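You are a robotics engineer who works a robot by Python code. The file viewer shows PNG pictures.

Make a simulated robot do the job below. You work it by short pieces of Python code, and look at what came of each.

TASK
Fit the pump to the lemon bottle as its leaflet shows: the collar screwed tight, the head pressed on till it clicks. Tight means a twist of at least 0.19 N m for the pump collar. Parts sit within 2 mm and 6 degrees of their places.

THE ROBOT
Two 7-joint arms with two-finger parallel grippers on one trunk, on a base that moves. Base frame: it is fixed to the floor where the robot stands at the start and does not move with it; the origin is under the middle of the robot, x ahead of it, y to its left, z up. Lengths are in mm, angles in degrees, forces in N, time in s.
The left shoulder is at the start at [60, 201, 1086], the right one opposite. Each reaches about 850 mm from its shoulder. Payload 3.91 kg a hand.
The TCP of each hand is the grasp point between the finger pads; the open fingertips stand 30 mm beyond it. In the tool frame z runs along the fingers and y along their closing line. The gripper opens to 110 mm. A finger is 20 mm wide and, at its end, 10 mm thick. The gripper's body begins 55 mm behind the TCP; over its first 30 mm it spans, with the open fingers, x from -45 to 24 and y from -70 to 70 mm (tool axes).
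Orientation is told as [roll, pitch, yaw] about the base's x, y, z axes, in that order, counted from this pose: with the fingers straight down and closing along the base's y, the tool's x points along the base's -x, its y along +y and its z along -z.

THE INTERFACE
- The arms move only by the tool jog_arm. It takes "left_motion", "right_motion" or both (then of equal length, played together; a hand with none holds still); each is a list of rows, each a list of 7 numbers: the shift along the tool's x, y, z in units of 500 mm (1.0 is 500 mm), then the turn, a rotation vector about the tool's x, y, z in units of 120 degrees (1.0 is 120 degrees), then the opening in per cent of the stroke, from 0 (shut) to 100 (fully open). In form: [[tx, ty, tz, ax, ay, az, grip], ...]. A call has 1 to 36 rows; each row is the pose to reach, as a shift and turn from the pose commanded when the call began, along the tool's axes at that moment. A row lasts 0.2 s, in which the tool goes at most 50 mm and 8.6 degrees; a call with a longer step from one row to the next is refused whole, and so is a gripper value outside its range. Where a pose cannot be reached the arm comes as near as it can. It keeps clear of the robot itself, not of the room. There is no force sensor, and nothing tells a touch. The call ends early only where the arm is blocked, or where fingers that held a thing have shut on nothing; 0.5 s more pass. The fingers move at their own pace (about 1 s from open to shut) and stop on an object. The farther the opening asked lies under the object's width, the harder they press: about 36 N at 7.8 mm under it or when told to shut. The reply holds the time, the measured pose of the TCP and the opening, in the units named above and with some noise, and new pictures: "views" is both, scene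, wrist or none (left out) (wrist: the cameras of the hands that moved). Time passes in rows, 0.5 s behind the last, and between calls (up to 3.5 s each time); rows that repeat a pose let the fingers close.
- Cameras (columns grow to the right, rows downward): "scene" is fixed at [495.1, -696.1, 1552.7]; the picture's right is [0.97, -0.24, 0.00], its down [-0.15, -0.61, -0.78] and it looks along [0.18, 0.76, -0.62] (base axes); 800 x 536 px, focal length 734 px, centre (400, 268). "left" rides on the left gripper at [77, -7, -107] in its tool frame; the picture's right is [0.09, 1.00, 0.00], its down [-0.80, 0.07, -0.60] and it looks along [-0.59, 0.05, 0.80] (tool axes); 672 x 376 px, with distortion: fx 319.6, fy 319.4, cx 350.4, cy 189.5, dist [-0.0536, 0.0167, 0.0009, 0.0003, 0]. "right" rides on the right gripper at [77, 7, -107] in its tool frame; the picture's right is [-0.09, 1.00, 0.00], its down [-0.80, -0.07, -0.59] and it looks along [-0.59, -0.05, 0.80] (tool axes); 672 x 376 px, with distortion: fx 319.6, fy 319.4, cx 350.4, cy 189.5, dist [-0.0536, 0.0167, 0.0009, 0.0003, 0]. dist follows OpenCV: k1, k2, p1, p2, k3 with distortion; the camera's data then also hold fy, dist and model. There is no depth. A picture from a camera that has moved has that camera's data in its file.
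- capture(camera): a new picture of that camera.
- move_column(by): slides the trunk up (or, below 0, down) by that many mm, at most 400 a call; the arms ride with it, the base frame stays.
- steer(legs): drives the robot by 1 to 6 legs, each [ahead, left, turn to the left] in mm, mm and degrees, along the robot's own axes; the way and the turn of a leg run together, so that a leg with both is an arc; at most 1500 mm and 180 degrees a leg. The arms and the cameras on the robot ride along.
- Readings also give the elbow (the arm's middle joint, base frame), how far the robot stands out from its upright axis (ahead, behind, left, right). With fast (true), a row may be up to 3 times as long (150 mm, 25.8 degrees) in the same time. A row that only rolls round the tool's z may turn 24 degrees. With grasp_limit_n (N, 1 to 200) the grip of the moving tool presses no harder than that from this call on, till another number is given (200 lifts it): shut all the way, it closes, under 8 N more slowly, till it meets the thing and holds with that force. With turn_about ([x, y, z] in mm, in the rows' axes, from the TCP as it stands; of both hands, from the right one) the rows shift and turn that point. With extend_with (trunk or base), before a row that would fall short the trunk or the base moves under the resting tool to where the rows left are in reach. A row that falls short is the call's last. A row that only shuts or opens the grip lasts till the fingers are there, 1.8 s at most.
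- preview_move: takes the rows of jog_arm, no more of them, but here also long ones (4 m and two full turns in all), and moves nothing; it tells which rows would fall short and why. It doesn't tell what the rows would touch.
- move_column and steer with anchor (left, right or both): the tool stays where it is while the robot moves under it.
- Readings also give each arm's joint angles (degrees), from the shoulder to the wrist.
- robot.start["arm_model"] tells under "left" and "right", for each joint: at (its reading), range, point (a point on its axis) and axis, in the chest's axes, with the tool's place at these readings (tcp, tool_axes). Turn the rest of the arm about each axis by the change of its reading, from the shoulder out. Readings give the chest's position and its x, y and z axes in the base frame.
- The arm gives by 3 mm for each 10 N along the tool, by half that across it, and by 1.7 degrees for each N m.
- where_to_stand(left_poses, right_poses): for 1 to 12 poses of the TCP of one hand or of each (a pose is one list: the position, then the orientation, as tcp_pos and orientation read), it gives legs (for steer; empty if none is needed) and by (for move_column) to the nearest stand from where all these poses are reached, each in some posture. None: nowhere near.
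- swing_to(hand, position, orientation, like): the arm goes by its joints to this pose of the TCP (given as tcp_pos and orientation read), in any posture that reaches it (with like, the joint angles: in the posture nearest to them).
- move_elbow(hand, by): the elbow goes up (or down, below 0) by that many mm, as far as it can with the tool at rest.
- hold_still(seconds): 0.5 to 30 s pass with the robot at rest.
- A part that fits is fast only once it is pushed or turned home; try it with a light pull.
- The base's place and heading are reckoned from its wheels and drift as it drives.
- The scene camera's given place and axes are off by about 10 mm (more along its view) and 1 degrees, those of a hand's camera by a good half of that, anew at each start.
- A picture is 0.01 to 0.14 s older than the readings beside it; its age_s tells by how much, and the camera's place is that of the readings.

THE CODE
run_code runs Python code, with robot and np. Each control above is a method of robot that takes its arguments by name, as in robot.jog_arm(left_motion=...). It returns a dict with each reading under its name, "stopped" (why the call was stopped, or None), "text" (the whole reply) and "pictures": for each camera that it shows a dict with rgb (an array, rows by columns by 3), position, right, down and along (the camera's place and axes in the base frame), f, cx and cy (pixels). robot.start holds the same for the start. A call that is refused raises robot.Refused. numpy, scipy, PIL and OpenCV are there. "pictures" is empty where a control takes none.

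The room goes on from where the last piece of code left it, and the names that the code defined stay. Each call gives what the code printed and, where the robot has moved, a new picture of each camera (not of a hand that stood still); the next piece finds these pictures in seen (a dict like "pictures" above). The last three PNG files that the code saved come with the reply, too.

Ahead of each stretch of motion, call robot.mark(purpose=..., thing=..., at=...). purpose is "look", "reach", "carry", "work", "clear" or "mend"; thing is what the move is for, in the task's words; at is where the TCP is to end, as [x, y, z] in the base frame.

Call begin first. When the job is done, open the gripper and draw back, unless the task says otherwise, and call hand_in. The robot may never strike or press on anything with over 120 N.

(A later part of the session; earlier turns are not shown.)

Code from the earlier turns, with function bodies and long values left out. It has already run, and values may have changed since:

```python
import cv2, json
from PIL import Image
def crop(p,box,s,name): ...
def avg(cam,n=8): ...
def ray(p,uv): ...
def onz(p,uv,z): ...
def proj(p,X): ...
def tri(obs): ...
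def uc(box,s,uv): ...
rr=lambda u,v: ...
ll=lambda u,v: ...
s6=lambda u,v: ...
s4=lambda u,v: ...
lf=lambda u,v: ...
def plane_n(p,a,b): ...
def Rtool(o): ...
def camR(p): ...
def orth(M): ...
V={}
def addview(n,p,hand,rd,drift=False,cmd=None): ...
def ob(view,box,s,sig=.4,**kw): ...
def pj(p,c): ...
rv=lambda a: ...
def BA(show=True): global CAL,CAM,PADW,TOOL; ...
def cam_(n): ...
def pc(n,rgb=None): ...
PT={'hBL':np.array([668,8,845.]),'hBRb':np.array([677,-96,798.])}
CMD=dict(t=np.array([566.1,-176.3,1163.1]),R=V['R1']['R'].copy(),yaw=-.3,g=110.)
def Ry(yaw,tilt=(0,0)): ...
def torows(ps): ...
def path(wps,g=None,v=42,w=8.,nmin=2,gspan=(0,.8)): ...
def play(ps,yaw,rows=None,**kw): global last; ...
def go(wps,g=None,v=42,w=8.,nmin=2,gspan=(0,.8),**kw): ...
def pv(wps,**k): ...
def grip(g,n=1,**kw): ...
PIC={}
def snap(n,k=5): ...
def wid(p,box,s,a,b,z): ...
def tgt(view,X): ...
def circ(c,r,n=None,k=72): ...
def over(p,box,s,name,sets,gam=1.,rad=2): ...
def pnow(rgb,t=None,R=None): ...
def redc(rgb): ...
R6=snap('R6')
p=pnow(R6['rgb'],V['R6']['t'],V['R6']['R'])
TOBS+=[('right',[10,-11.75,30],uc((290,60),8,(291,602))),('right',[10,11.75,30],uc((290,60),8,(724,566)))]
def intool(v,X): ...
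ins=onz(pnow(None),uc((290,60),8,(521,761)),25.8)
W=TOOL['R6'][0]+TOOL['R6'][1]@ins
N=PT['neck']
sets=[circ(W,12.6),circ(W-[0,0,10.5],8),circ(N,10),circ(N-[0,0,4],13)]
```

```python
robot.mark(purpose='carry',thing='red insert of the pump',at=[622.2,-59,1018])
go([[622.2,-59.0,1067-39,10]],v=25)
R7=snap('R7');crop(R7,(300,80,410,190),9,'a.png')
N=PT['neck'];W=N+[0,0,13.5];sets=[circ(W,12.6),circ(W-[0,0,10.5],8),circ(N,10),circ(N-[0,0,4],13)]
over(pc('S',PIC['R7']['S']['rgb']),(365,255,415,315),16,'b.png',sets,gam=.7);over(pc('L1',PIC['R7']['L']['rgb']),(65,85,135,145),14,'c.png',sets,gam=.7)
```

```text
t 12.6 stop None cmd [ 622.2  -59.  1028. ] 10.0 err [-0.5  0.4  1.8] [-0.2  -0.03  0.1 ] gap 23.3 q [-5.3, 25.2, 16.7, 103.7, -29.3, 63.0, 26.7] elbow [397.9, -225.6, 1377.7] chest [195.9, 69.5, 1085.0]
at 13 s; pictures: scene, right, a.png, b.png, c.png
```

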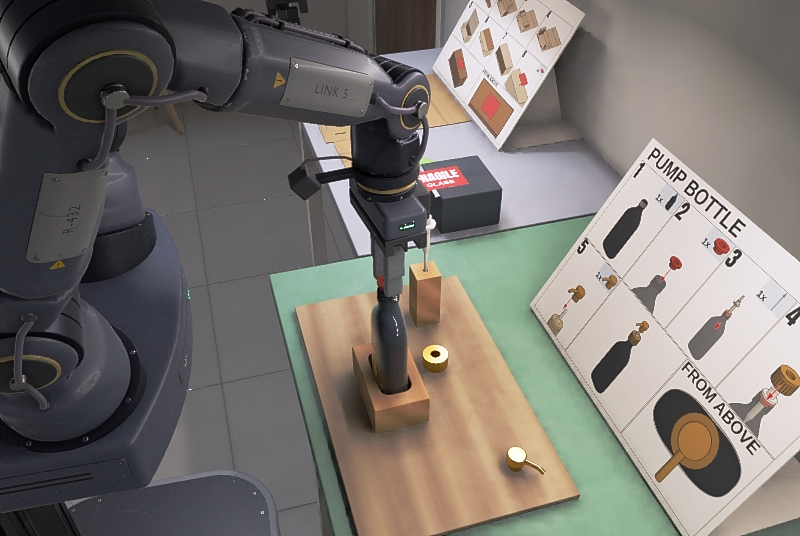

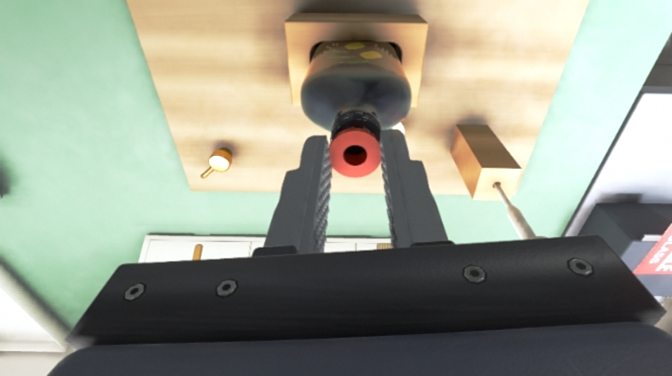

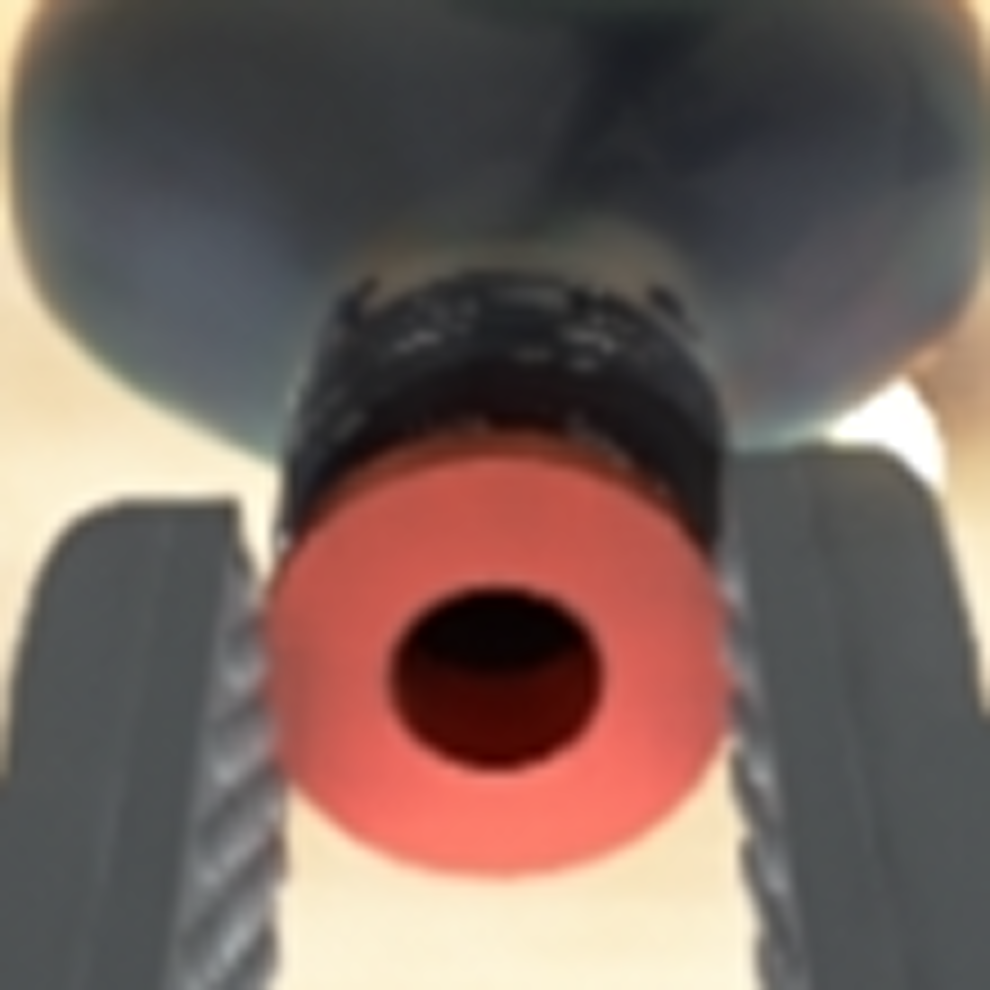

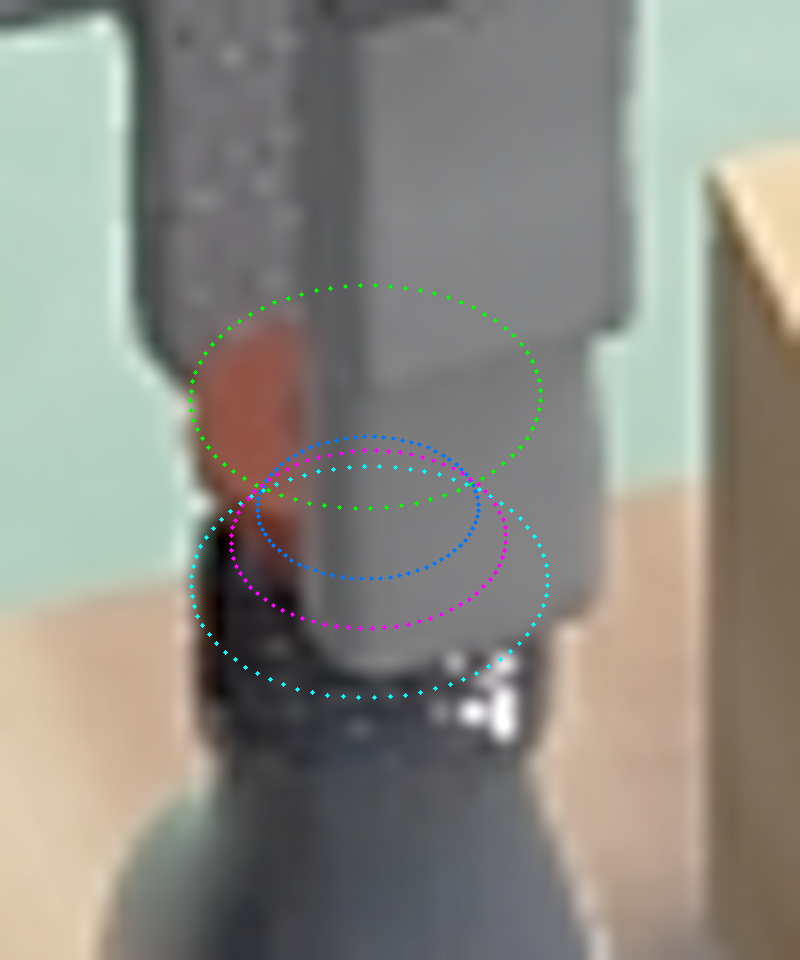

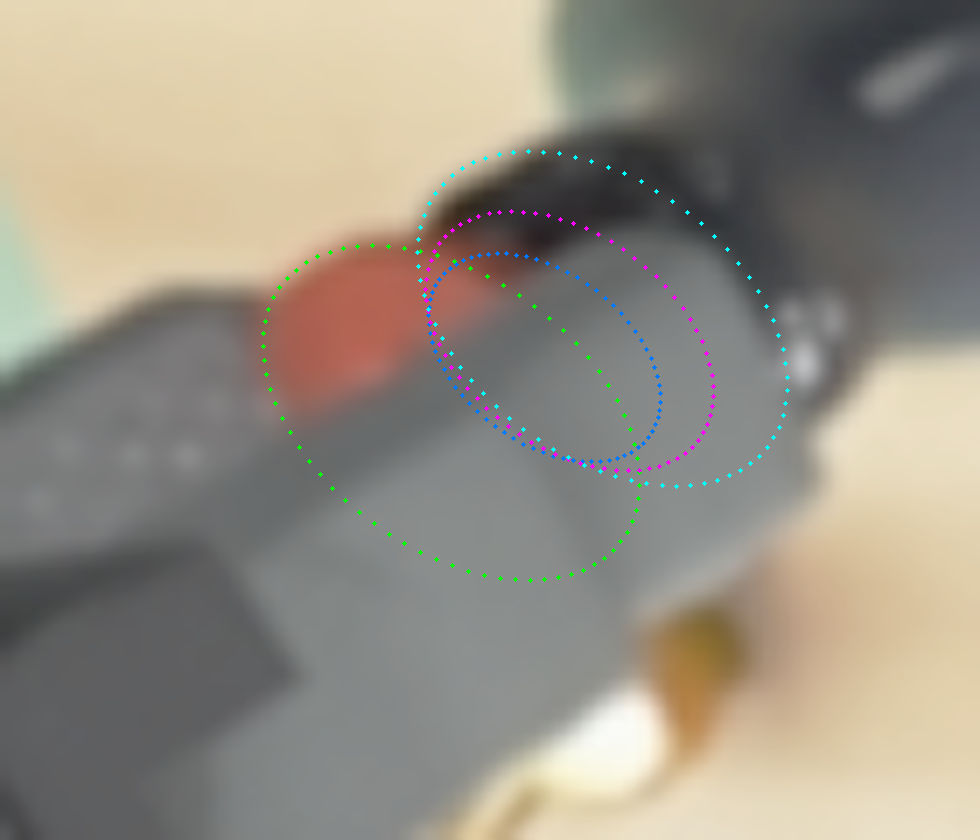

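```python
robot.mark(purpose='work',thing='red insert of the pump',at=[622.1,-58.5,1017])
go([[622.1,-58.5,1025.5,10],[622.1,-58.5,1015.3,10]],v=5)
R8=snap('R8');crop(R8,(180,0,430,210),5,'a.png')
N=PT['neck'];W=N+[0,0,3];sets=[circ(W,12.6),circ(N-[0,0,4],13)]
over(pc('S',PIC['R8']['S']['rgb']),(365,255,415,315),16,'b.png',sets,gam=.7);over(pc('L1',PIC['R8']['L']['rgb']),(65,85,135,145),14,'c.png',sets,gam=.7)
print(V['R7']['t'],V['R8']['t'])
```

```text
t 14.0 stop None cmd [ 622.1  -58.5 1015.3] 10.0 err [-0.5  1.9  7.1] [-0.18 -0.13  0.1 ] gap 23.3 q [-5.3, 26.1, 16.4, 104.1, -29.9, 61.7, 27.2] elbow [401.0, -221.7, 1377.3] chest [195.4, 69.5, 1084.9]
[ 620.88  -58.83 1029.63] [ 621.81  -56.94 1022.26]
at 14 s; pictures: scene, right, a.png, b.png, c.png
```

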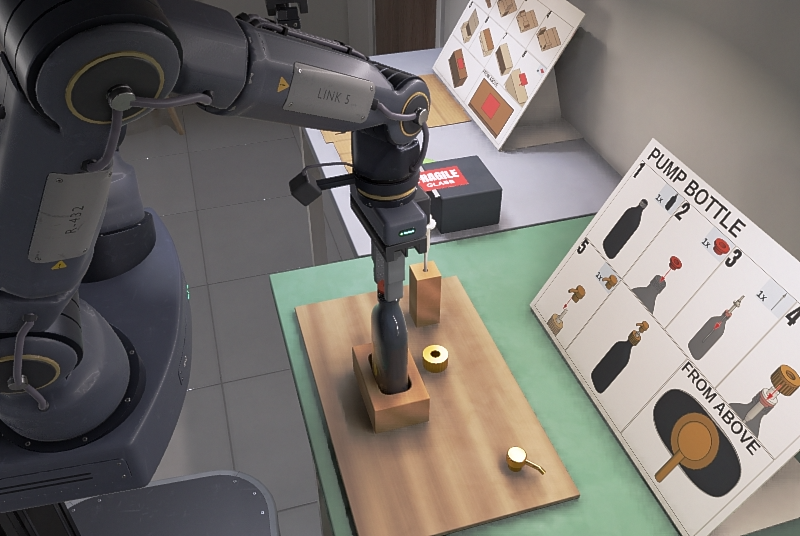

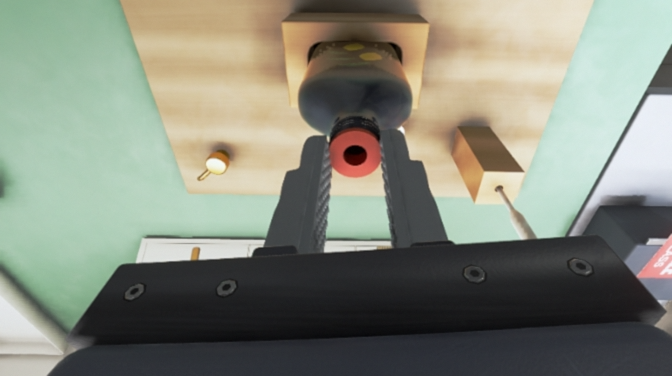

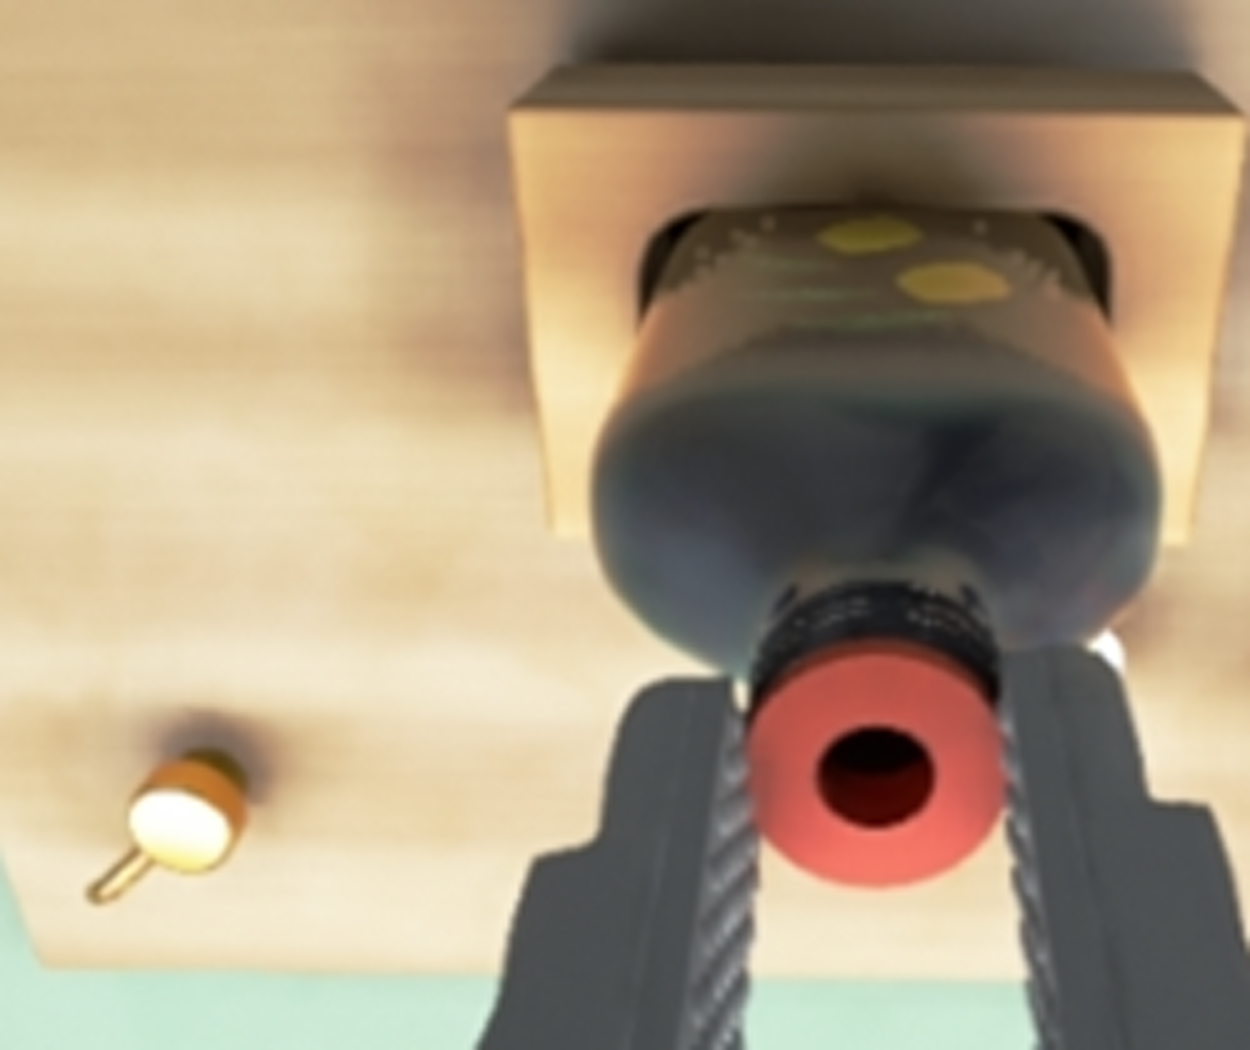

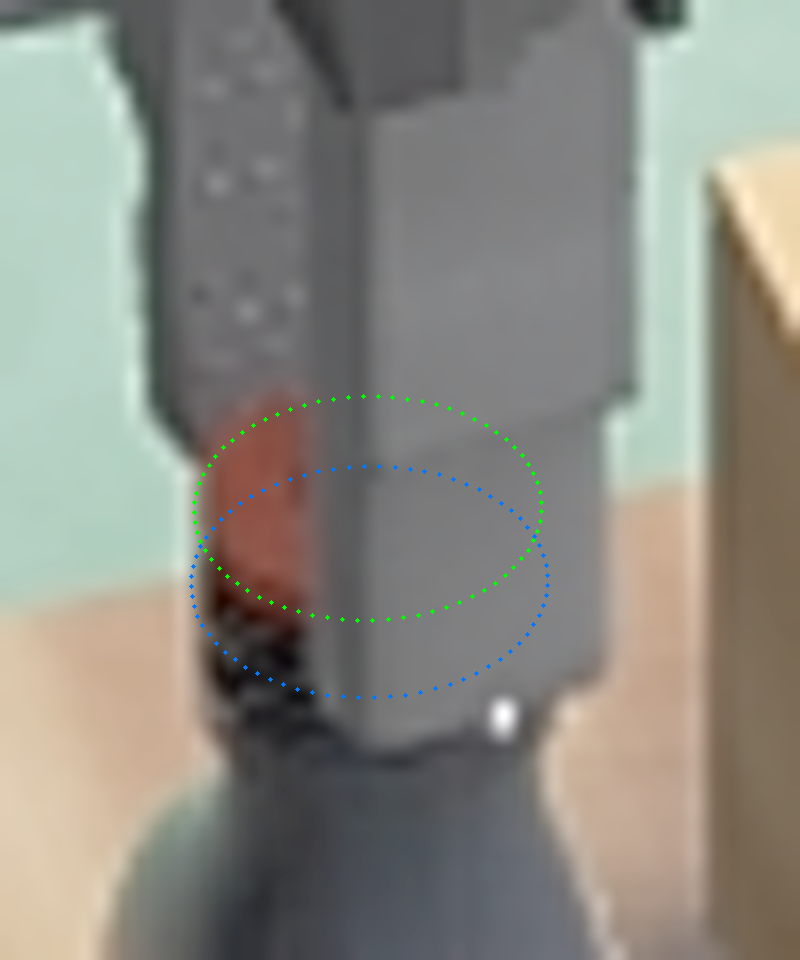

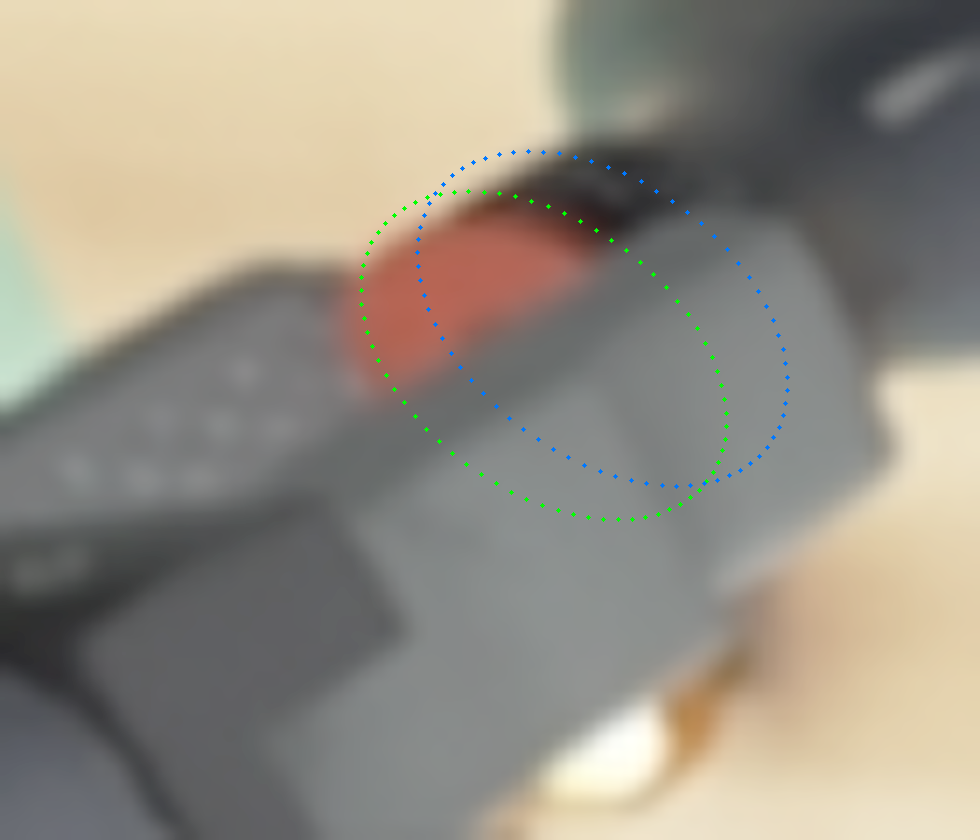

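```python
ob('R8',(180,0),5,hFR=(507,110),hFL=(1247,119),hBR=(552,536),hBL=(1187,547),hFRb=(560,64),hFLb=(1193,71),head=(181,830),bBR=(43,967))
BA(['neck'])
crop(R7,(180,0,430,210),5,'a.png')
N=PT['neck']
ims=[]
for v in ['R6','R7','R8']:
    c=cv2.resize(PIC[v]['S']['rgb'][265:315,370:408],None,fx=14,fy=14,interpolation=cv2.INTER_CUBIC);ims.append((255*(c/255.)**.6).astype(np.uint8))
Image.fromarray(np.hstack(ims)).save('b.png')
over(pc('R8'),(320,100,390,185),13,'c.png',[circ(N,13.1),circ(N-[0,0,14],13.1)],gam=.55)
```

```text
cost 94.57486249394415 dof 214
R [-2.43 -1.08  4.31  0.37 -0.1   0.43] [0.27 0.29 0.27 0.08 0.1  0.1 ]
L [-5.66 -7.15  5.02 -0.04  0.26 -0.41] S [ 3.83 -2.22 -9.61 -0.08  0.28  1.18] drift [ 0.05 -1.01 -0.01 -0.06]
R0 rms 0.44 [('hFRb', array([-0.1, -1.4]))] (array([-0.1 ,  0.49,  0.23,  0.04, -0.01,  0.01]), array([ 371.96, -246.04, 1163.94]))
L0 rms 0.32 [] (array([ 0.1 , -0.54,  0.07, -0.02, -0.01,  0.  ]), array([ 356.09,  124.54, 1195.72]))
R1 rms 0.33 [('hFRb', array([ 0.2, -1.3]))] (array([-0.02,  0.42,  0.5 ,  0.09,  0.04, -0.04]), array([ 566.14, -175.93, 1163.28]))
L1 rms 0.27 [('hFLb', array([ 1.1, -0. ]))] (array([ 0.08,  0.3 , -0.24,  0.03,  0.02,  0.01]), array([ 550.89,  194.91, 1194.92]))
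R2 rms 0.24 [] (array([-0.19, -0.  , -0.09, -0.07, -0.01,  0.02]), array([ 714.69, -137.6 ,  886.23]))
R3 rms 0.25 [] (array([ 0.15, -0.42,  0.05,  0.02,  0.01, -0.01]), array([ 712.73, -140.23,  843.08]))
R4 rms 0.22 [] (array([ 0.55,  0.19,  0.13, -0.03, -0.04,  0.03]), array([ 717.09, -129.67,  843.78]))
R6 rms 0.26 [] (array([-0.51,  0.47, -0.37,  0.  ,  0.02,  0.04]), array([ 622.8 ,  -57.25, 1068.85]))
R8 rms 0.37 [] (array([-0.08, -1.06, -0.2 , -0.03, -0.02, -0.07]), array([ 621.73,  -58.  , 1022.06]))
S rms 0.26 [] 
neck [622.57 -57.93 990.12] [0.51 0.48 0.75]
at 14 s; pictures: a.png, b.png, c.png
```

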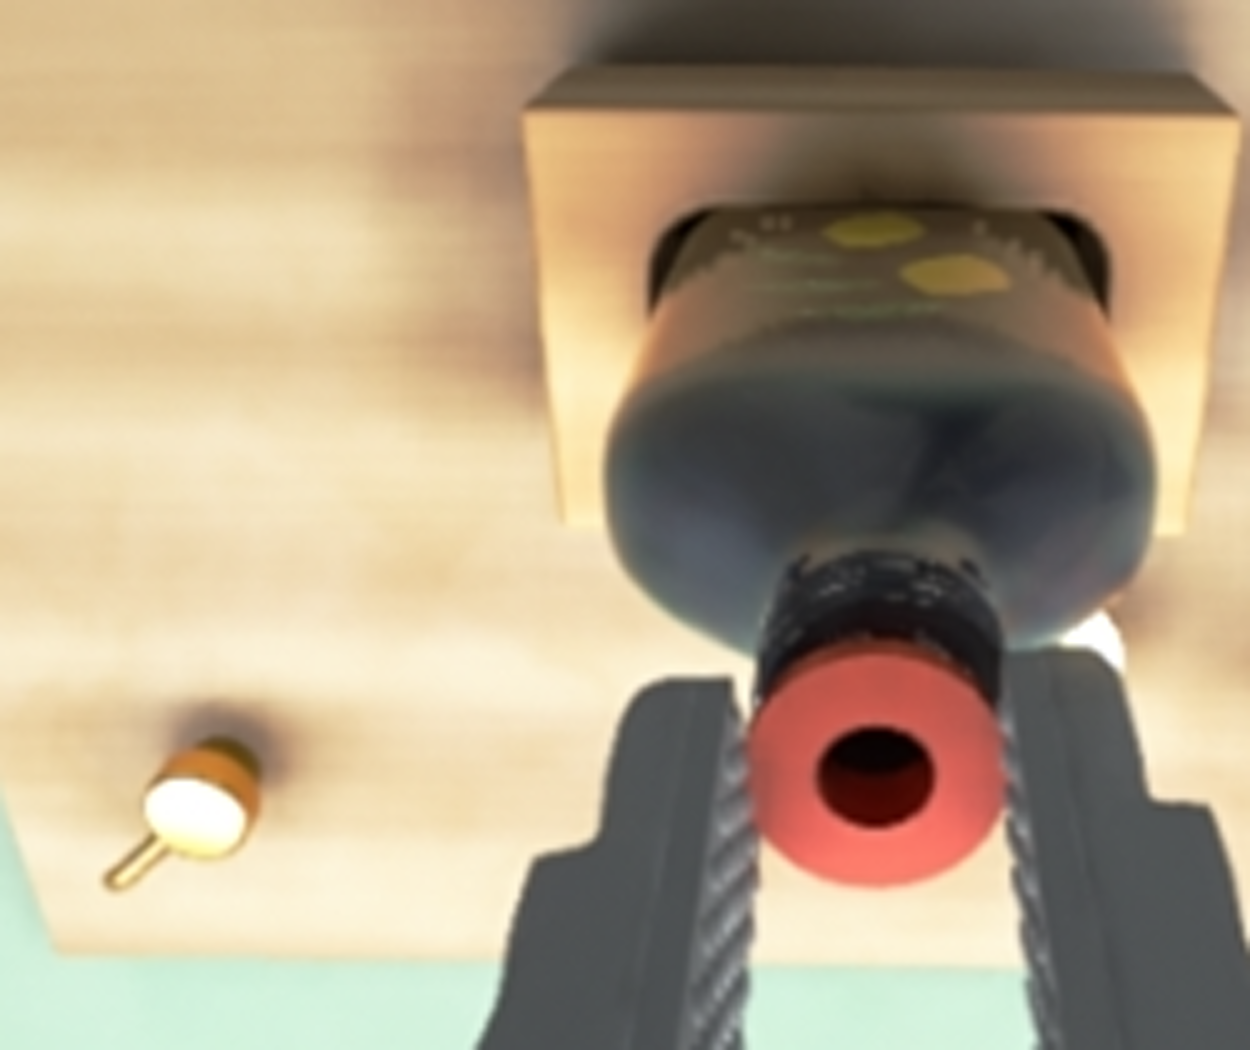

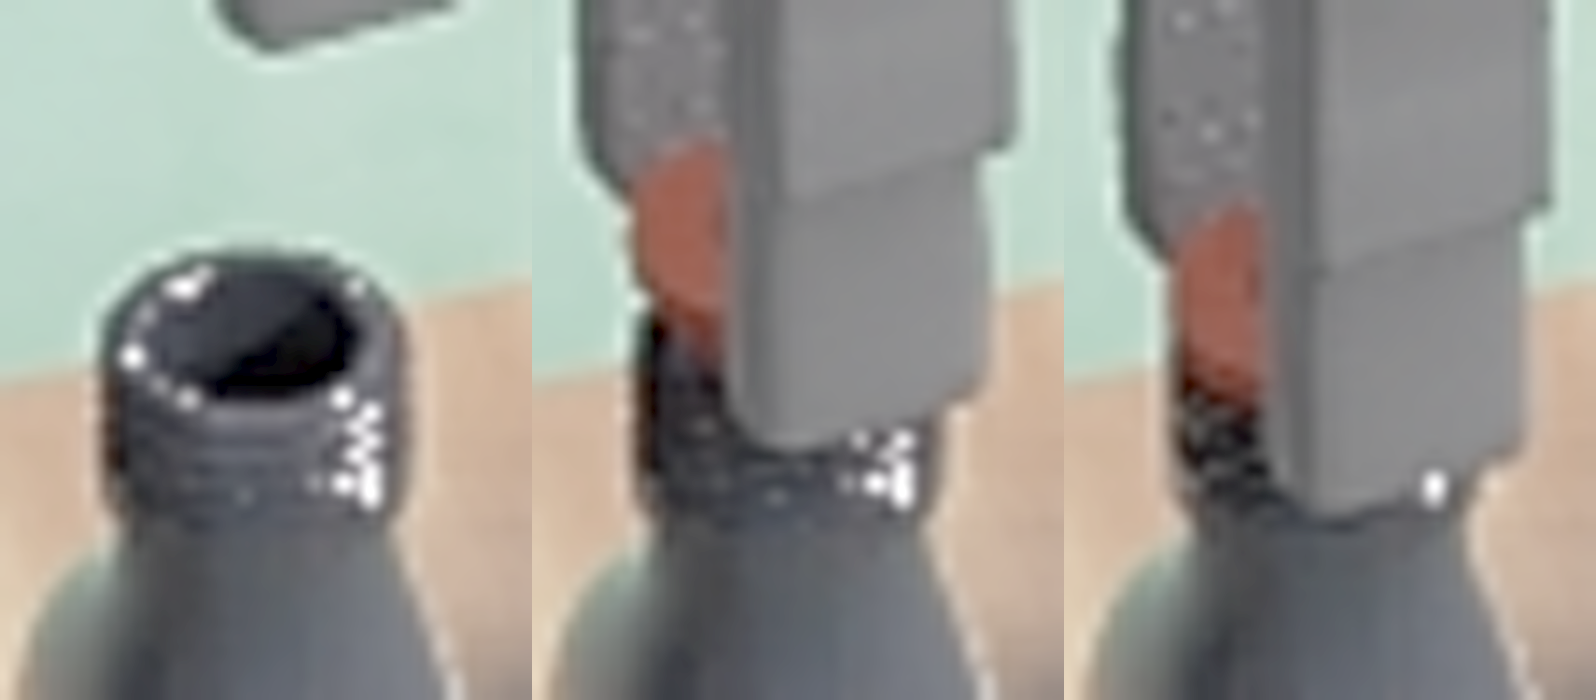

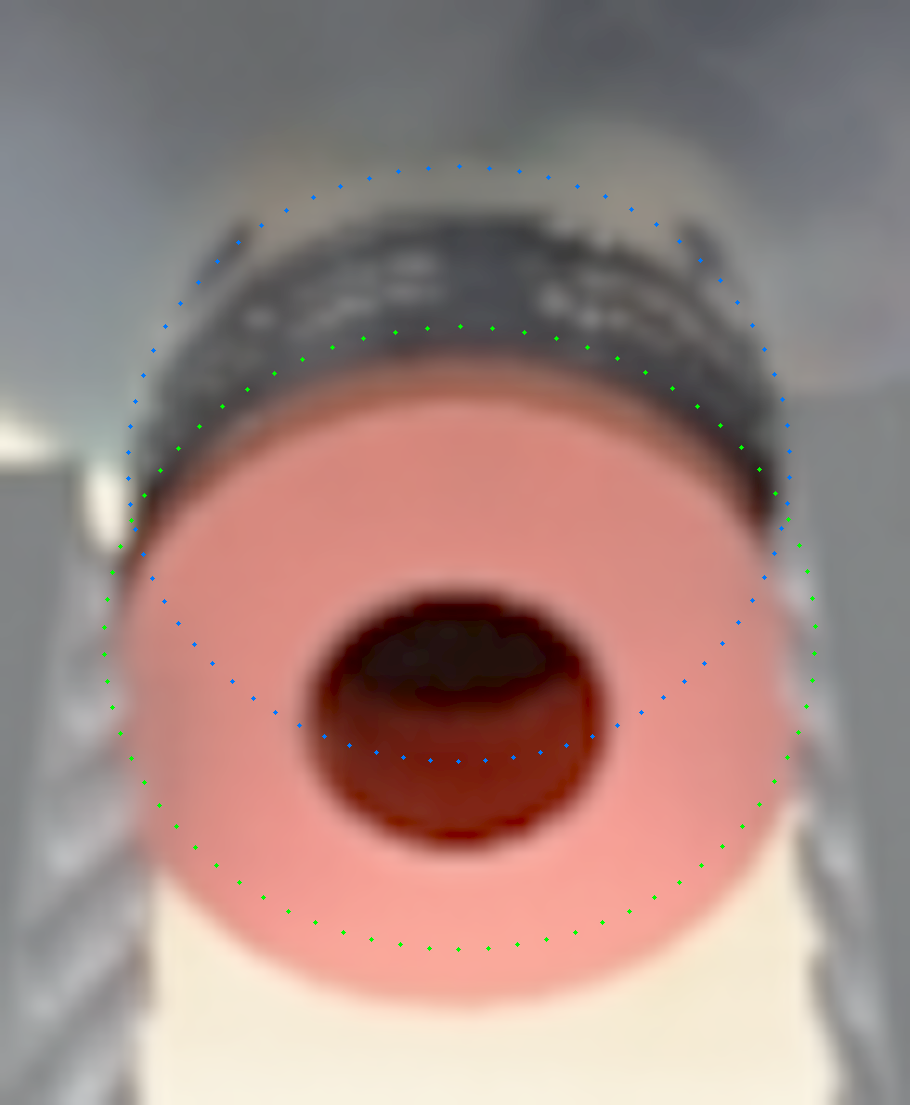

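```python
robot.mark(purpose='clear',thing='red insert of the pump',at=[622.1,-58.5,1030])
R_=CMD['R'];xy=[622.1,-58.5]
play([([*xy,z],R_,g) for z,g in [(1019,32),(1019.8,32),(1019.9,32),(1020,32),(1021,32),(1025,32),(1029,32)]],10)
R9=snap('R9');crop(R9,(180,0,430,210),5,'a.png')
def strip(vs,cam,box,s,name,gam=.6):
    x0,y0,x1,y1=box
    Image.fromarray(np.hstack([(255*(cv2.resize(np.ascontiguousarray(PIC[v][cam]['rgb'][y0:y1,x0:x1]),None,fx=s,fy=s,interpolation=cv2.INTER_CUBIC)/255.)**gam).astype(np.uint8) for v in vs])).save(name)
strip(['R6','R8','R9'],'S',(370,265,408,315),14,'b.png');strip(['R6','R8','R9'],'L',(80,85,130,135),10,'c.png')
```

```text
t 15.6 stop None cmd [ 622.1  -58.5 1029. ] 10 err [-0.1  1.8  1.5] [-0.2  -0.03  0.1 ] gap 32.4 q [-5.7, 25.2, 16.6, 103.5, -29.2, 63.2, 26.8] elbow [398.0, -224.5, 1374.7] chest [196.1, 69.3, 1084.5]
at 16 s; pictures: scene, right, a.png, b.png, c.png
```

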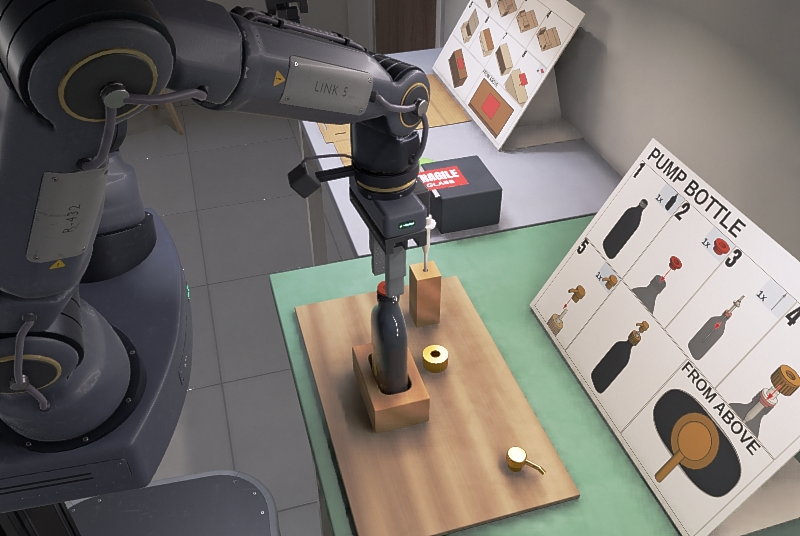

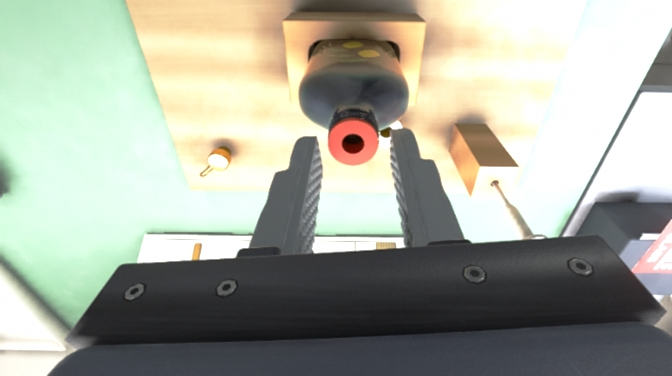

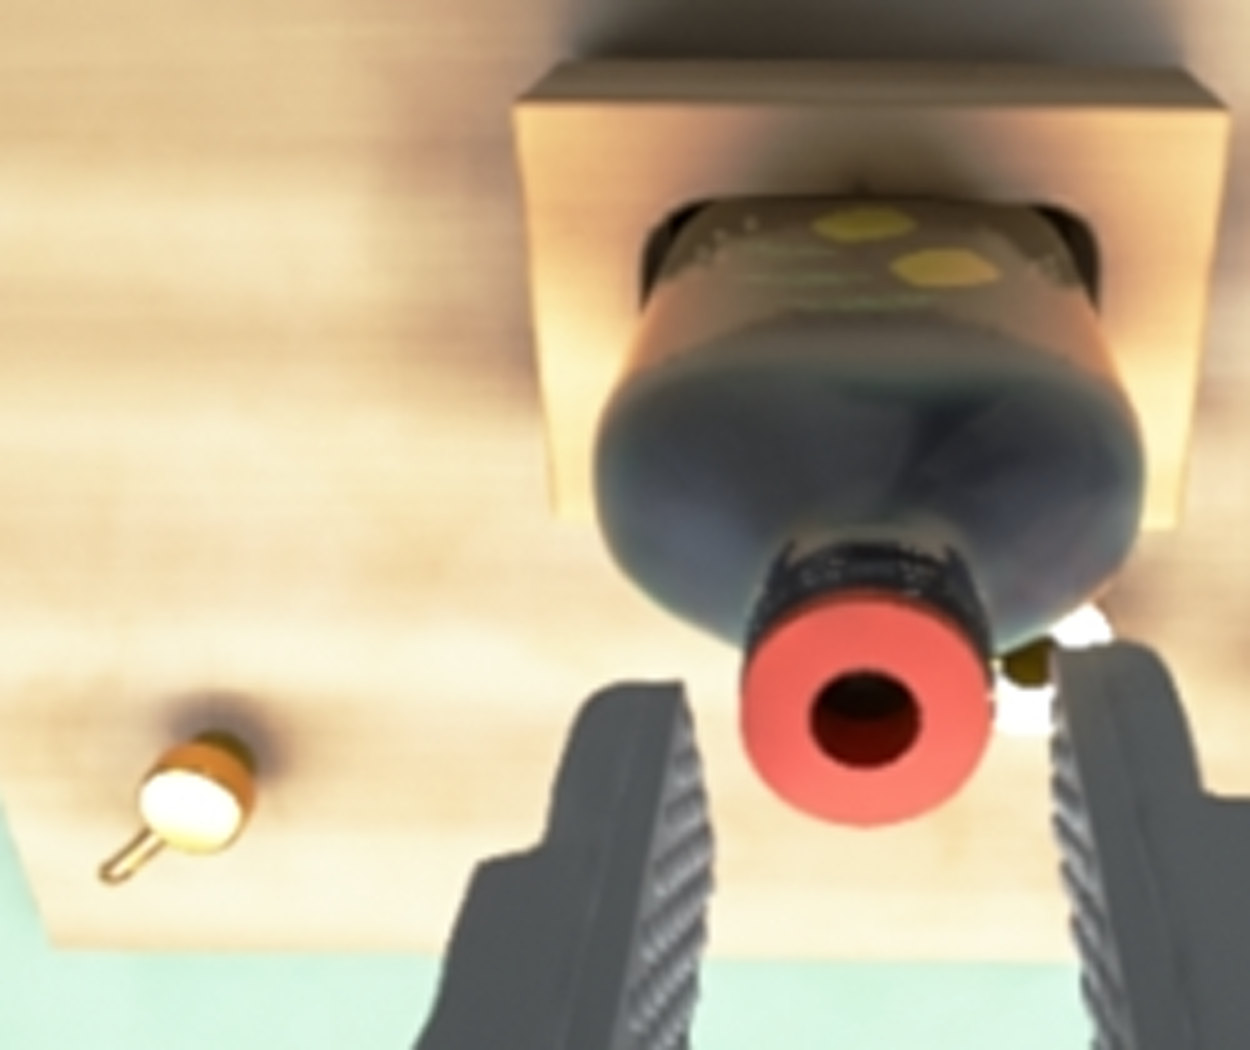

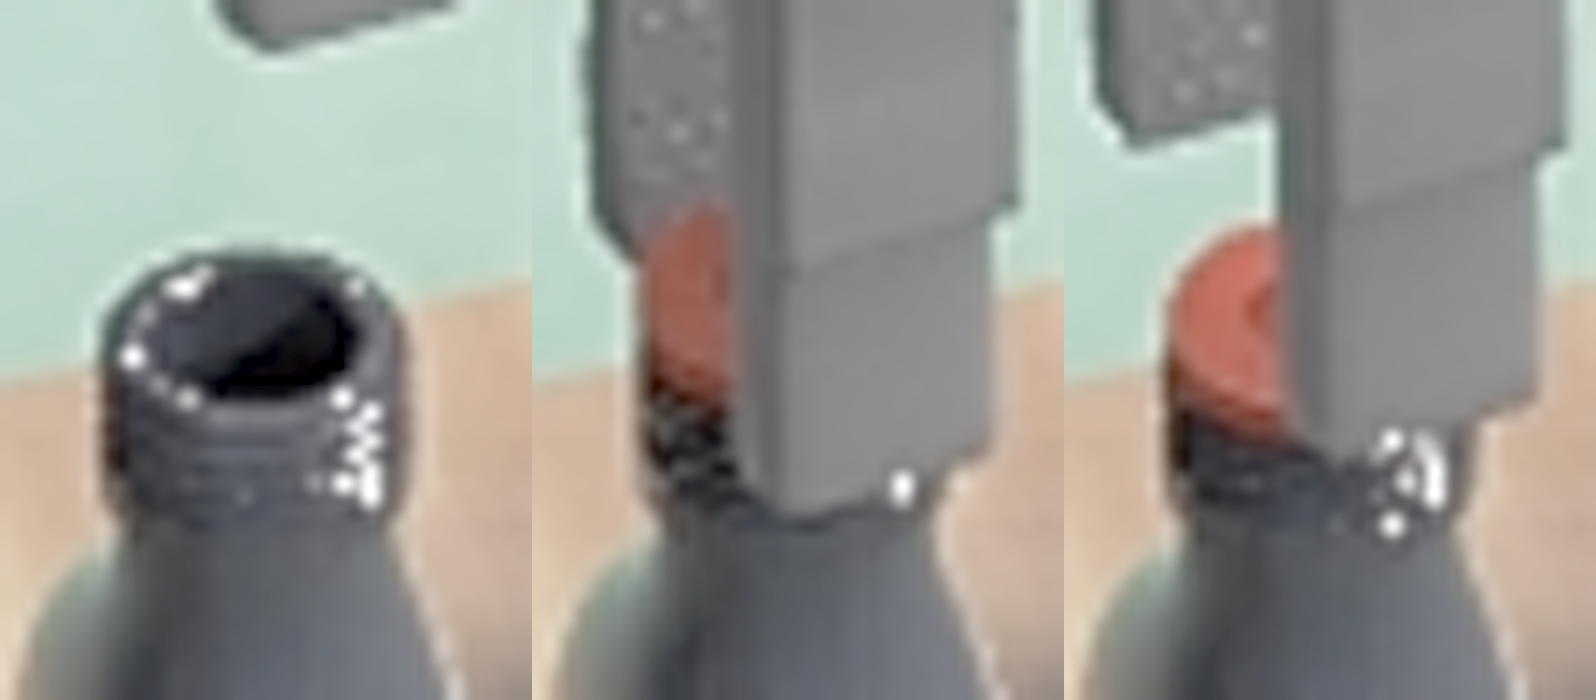

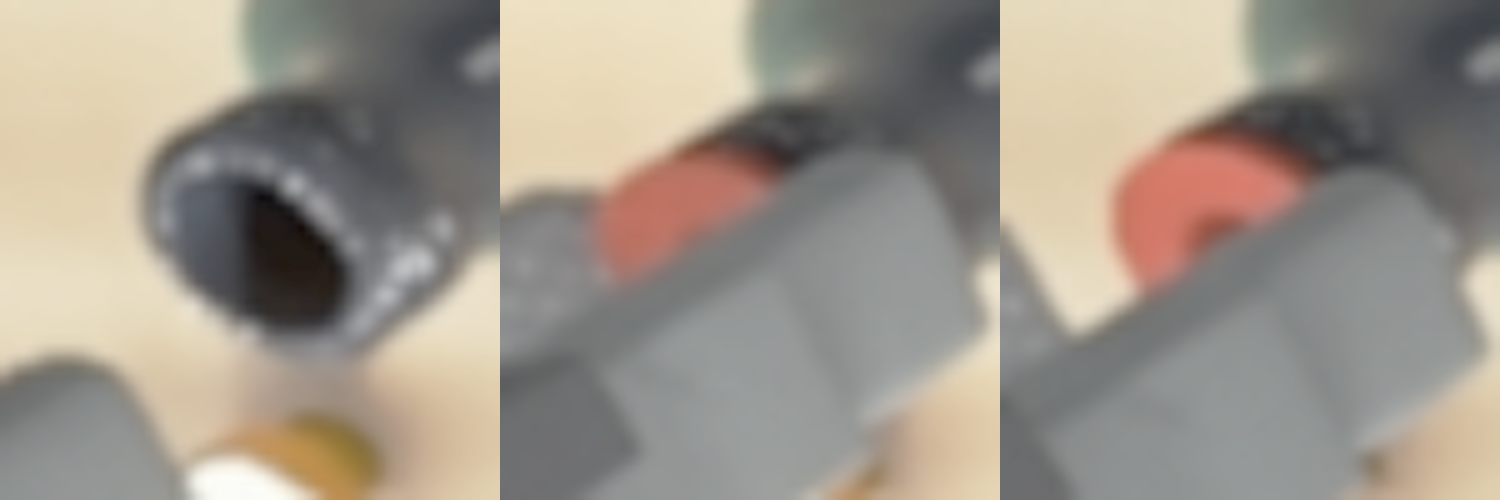

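```python
ob('R9',(180,0),5,hFR=(514,104),hFL=(1232,112),hBR=(556,519),hBL=(1174,529),hFRb=(565,61),hFLb=(1181,68),head=(191,810),bBR=(50,946),gask=(865,720))
ob('R7',(180,0),5,hFR=(522,110),hFL=(1243,118),hBR=(564,526),hBL=(1184,535),hFRb=(572,66),hFLb=(1191,73),head=(196,816),bBR=(56,953))
PT['gask']=PT['neck']+[0,0,3]
ob('L1',(80,85),10,sig=1,gask=(226,245));ob('S',(370,265),14,sig=1,gask=(256,318))
BA(['neck','gask','ptop','sthole','bFL'])
P=PT['ptop'];P0=P*[1,1,0]
PUMP=[(0,3.8),(-19.5,3.8),(-19.5,6.6),(-30.5,6.6),(-30.5,12.7),(-33,12.7),(-74,5.3),(-82,2.3)]
sets=[circ(P+[0,0,z],r,k=36) for z,r in PUMP]
over(pc('S'),(405,195,450,280),15,'a.png',sets);over(pc('R6'),(470,150,550,245),13,'b.png',sets)
G=PT['neck']+[0,0,3]
over(pc('S',PIC['R9']['S']['rgb']),(365,265,415,315),16,'c.png',[circ(G,12.7),circ(G,5.6),circ(G-[0,0,3],12.7)],gam=.7)
```

```text
cost 103.19248576669857 dof 249
R [-2.38 -1.1   4.33  0.36 -0.13  0.42] [0.26 0.28 0.27 0.08 0.09 0.1 ]
L [-5.66 -6.99  4.93 -0.02  0.28 -0.42] S [ 3.51 -2.03 -8.63 -0.12  0.27  1.17] drift [-0.09 -1.   -0.01 -0.06]
R0 rms 0.46 [('hFRb', array([ 0. , -1.6]))] (array([-0.14,  0.51,  0.21,  0.04, -0.  ,  0.01]), array([ 371.75, -246.05, 1163.92]))
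L0 rms 0.32 [] (array([ 0.14, -0.56,  0.07, -0.02, -0.01,  0.  ]), array([ 356.01,  124.5 , 1195.73]))
R1 rms 0.35 [('hFRb', array([ 0.3, -1.4]))] (array([-0.14,  0.46,  0.54,  0.09,  0.05, -0.04]), array([ 566.02, -175.89, 1163.31]))
L1 rms 0.28 [('hFLb', array([ 1. , -0.1]))] (array([ 0.04,  0.32, -0.25,  0.03,  0.02,  0.01]), array([ 550.86,  194.92, 1194.92]))
R2 rms 0.25 [] (array([-0.26,  0.05, -0.1 , -0.08, -0.01,  0.02]), array([ 714.63, -137.55,  886.22]))
R3 rms 0.24 [] (array([ 0.08, -0.4 ,  0.04,  0.02,  0.01, -0.02]), array([ 712.66, -140.2 ,  843.07]))
R4 rms 0.25 [] (array([ 0.49,  0.23,  0.11, -0.03, -0.04,  0.03]), array([ 717.03, -129.62,  843.76]))
R6 rms 0.23 [] (array([-0.63,  0.54, -0.35, -0.01,  0.03,  0.04]), array([ 622.68,  -57.17, 1068.87]))
R7 rms 0.21 [] (array([-0.01, -0.03, -0.28,  0.02, -0.01, -0.01]), array([ 620.87,  -58.85, 1029.35]))
R8 rms 0.29 [] (array([-0.22, -1.01, -0.25, -0.04, -0.01, -0.07]), array([ 621.59,  -57.95, 1022.01]))
R9 rms 0.23 [] (array([ 0.66, -0.24,  0.33,  0.02, -0.03,  0.02]), array([ 621.13,  -57.41, 1030.78]))
S rms 0.29 [('hBRb', array([0.5, 0.9]))] 
bFL [517.92 143.03 806.39] [0.81 0.95 0.76]
gask [621.91 -58.46 992.97] [0.71 0.45 1.14]
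neck [622.45 -57.84 990.18] [0.48 0.43 0.73]
ptop [ 702.89   78.05 1009.66] [0.71 0.72 0.72]
sthole [703.18  78.22 895.73] [0.65 0.67 0.67]
at 16 s; pictures: a.png, b.png, c.png
```

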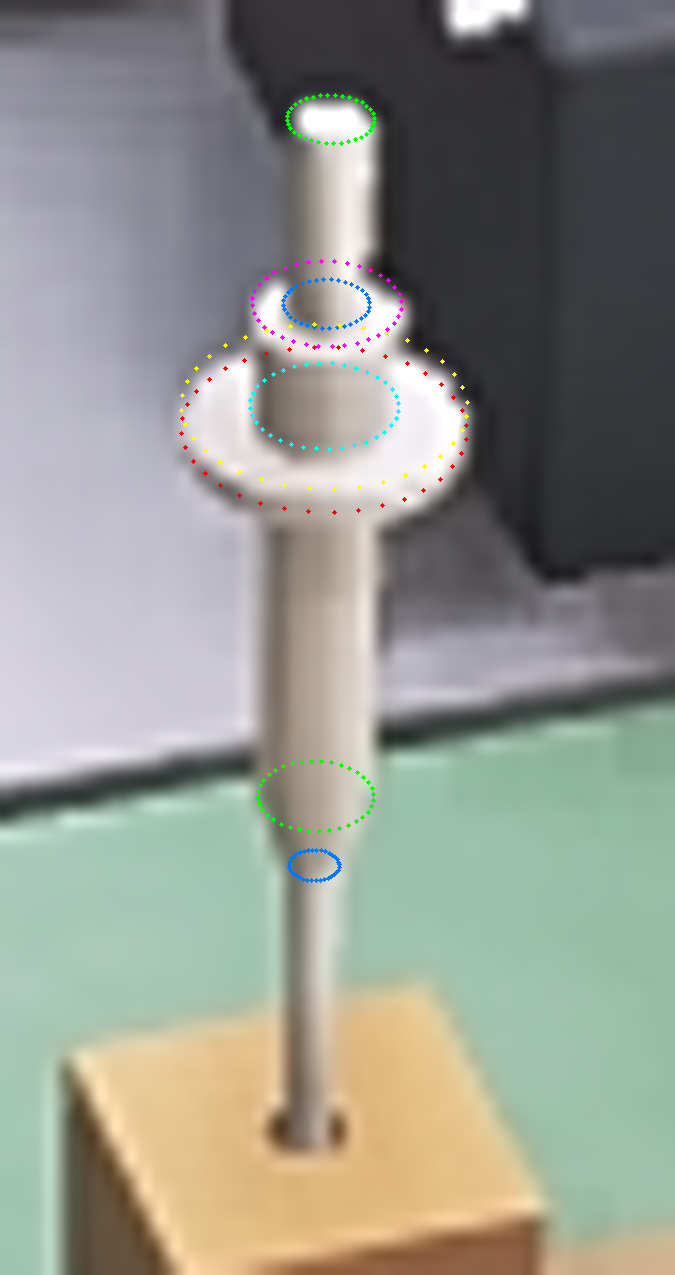

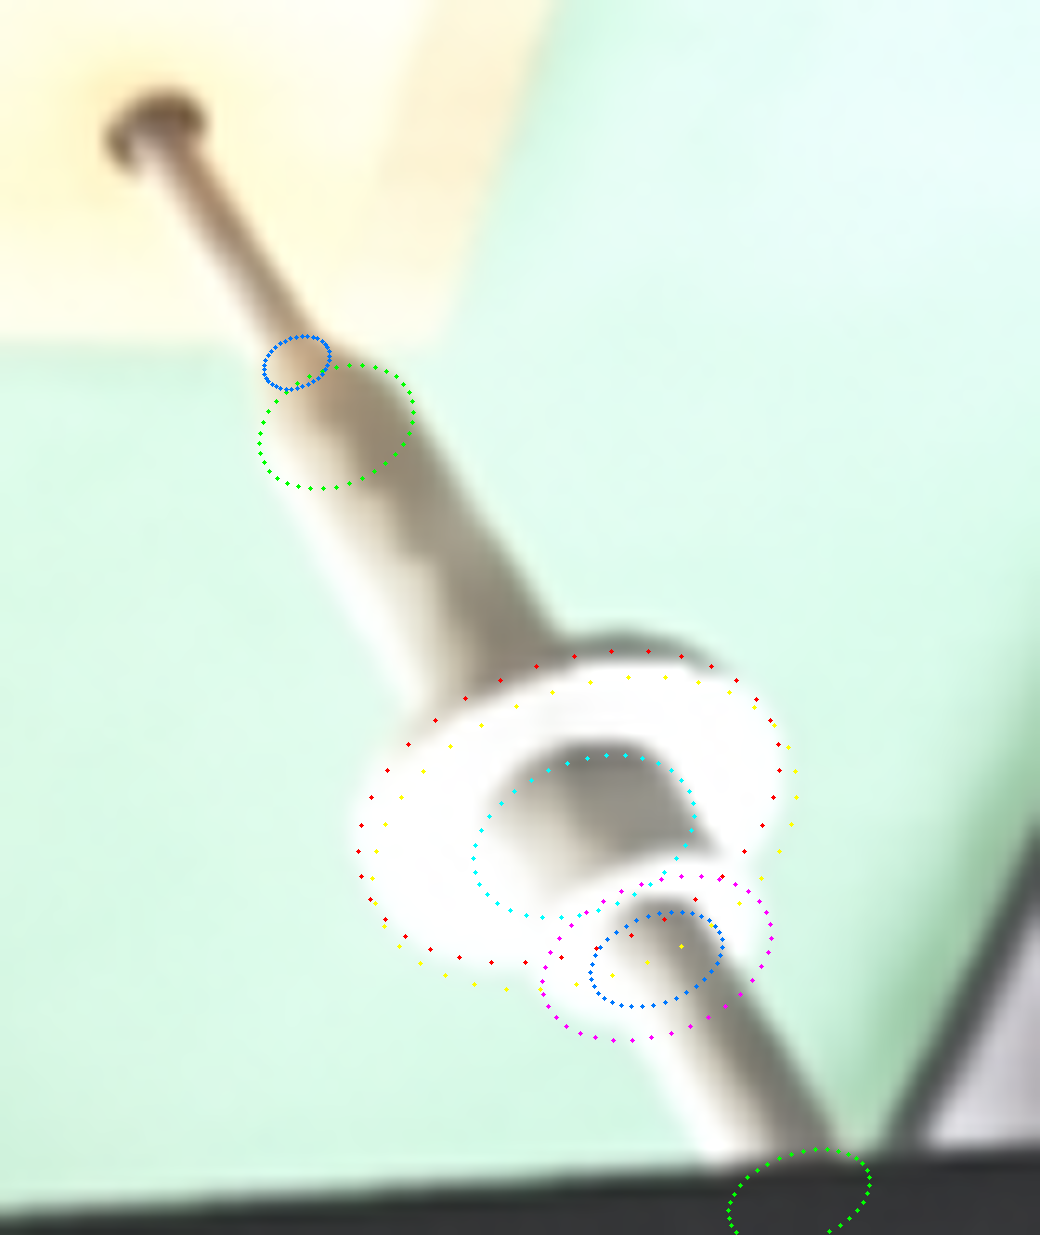

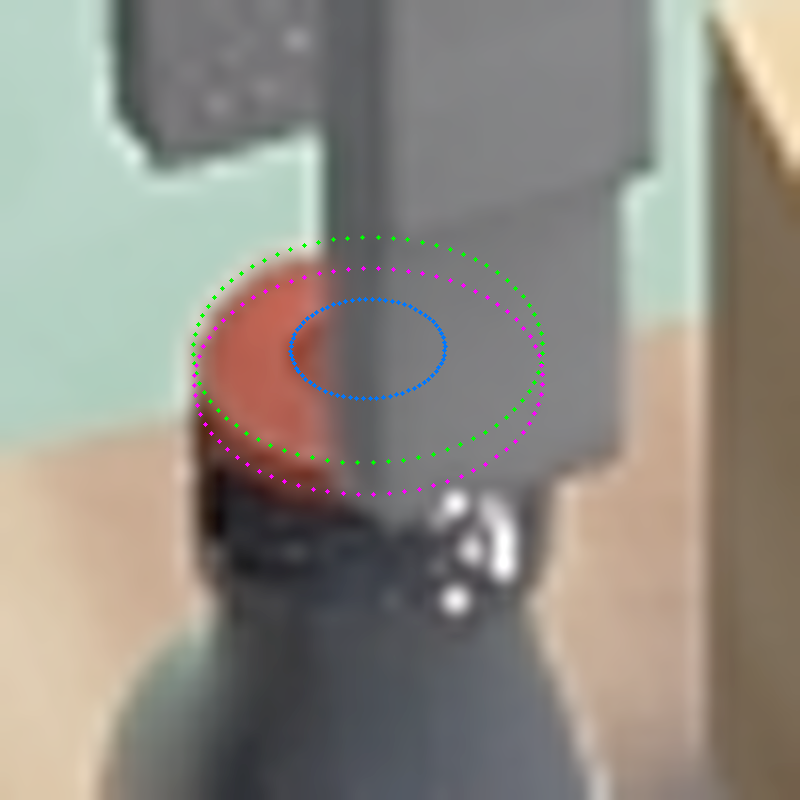

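```python
OFF=np.array([-.6,.7,1.5])  # actual minus commanded
robot.mark(purpose='reach',thing='pump',at=[703,78,1022.5])
go([[630,-45,1052,11],[703.5,77.4,1056,22]],g=32)
R10=snap('R10');crop(R10,(270,20,440,190),7,'a.png');crop(R10,(0,0,672,376),2,'b.png');crop(PIC['R10']['S'],(395,160,465,280),10,'c.png')
```

```text
t 17.8 stop None cmd [ 703.5   77.4 1056. ] 22.0 err [-0.5  1.   2.4] [-0.26  0.11  0.2 ] gap 32.4 q [-19.4, 46.4, 19.1, 72.4, -31.1, 77.3, 22.7] elbow [484.6, -136.6, 1331.4] chest [196.4, 69.7, 1084.5]
at 18 s; pictures: scene, right, a.png, b.png, c.png
```

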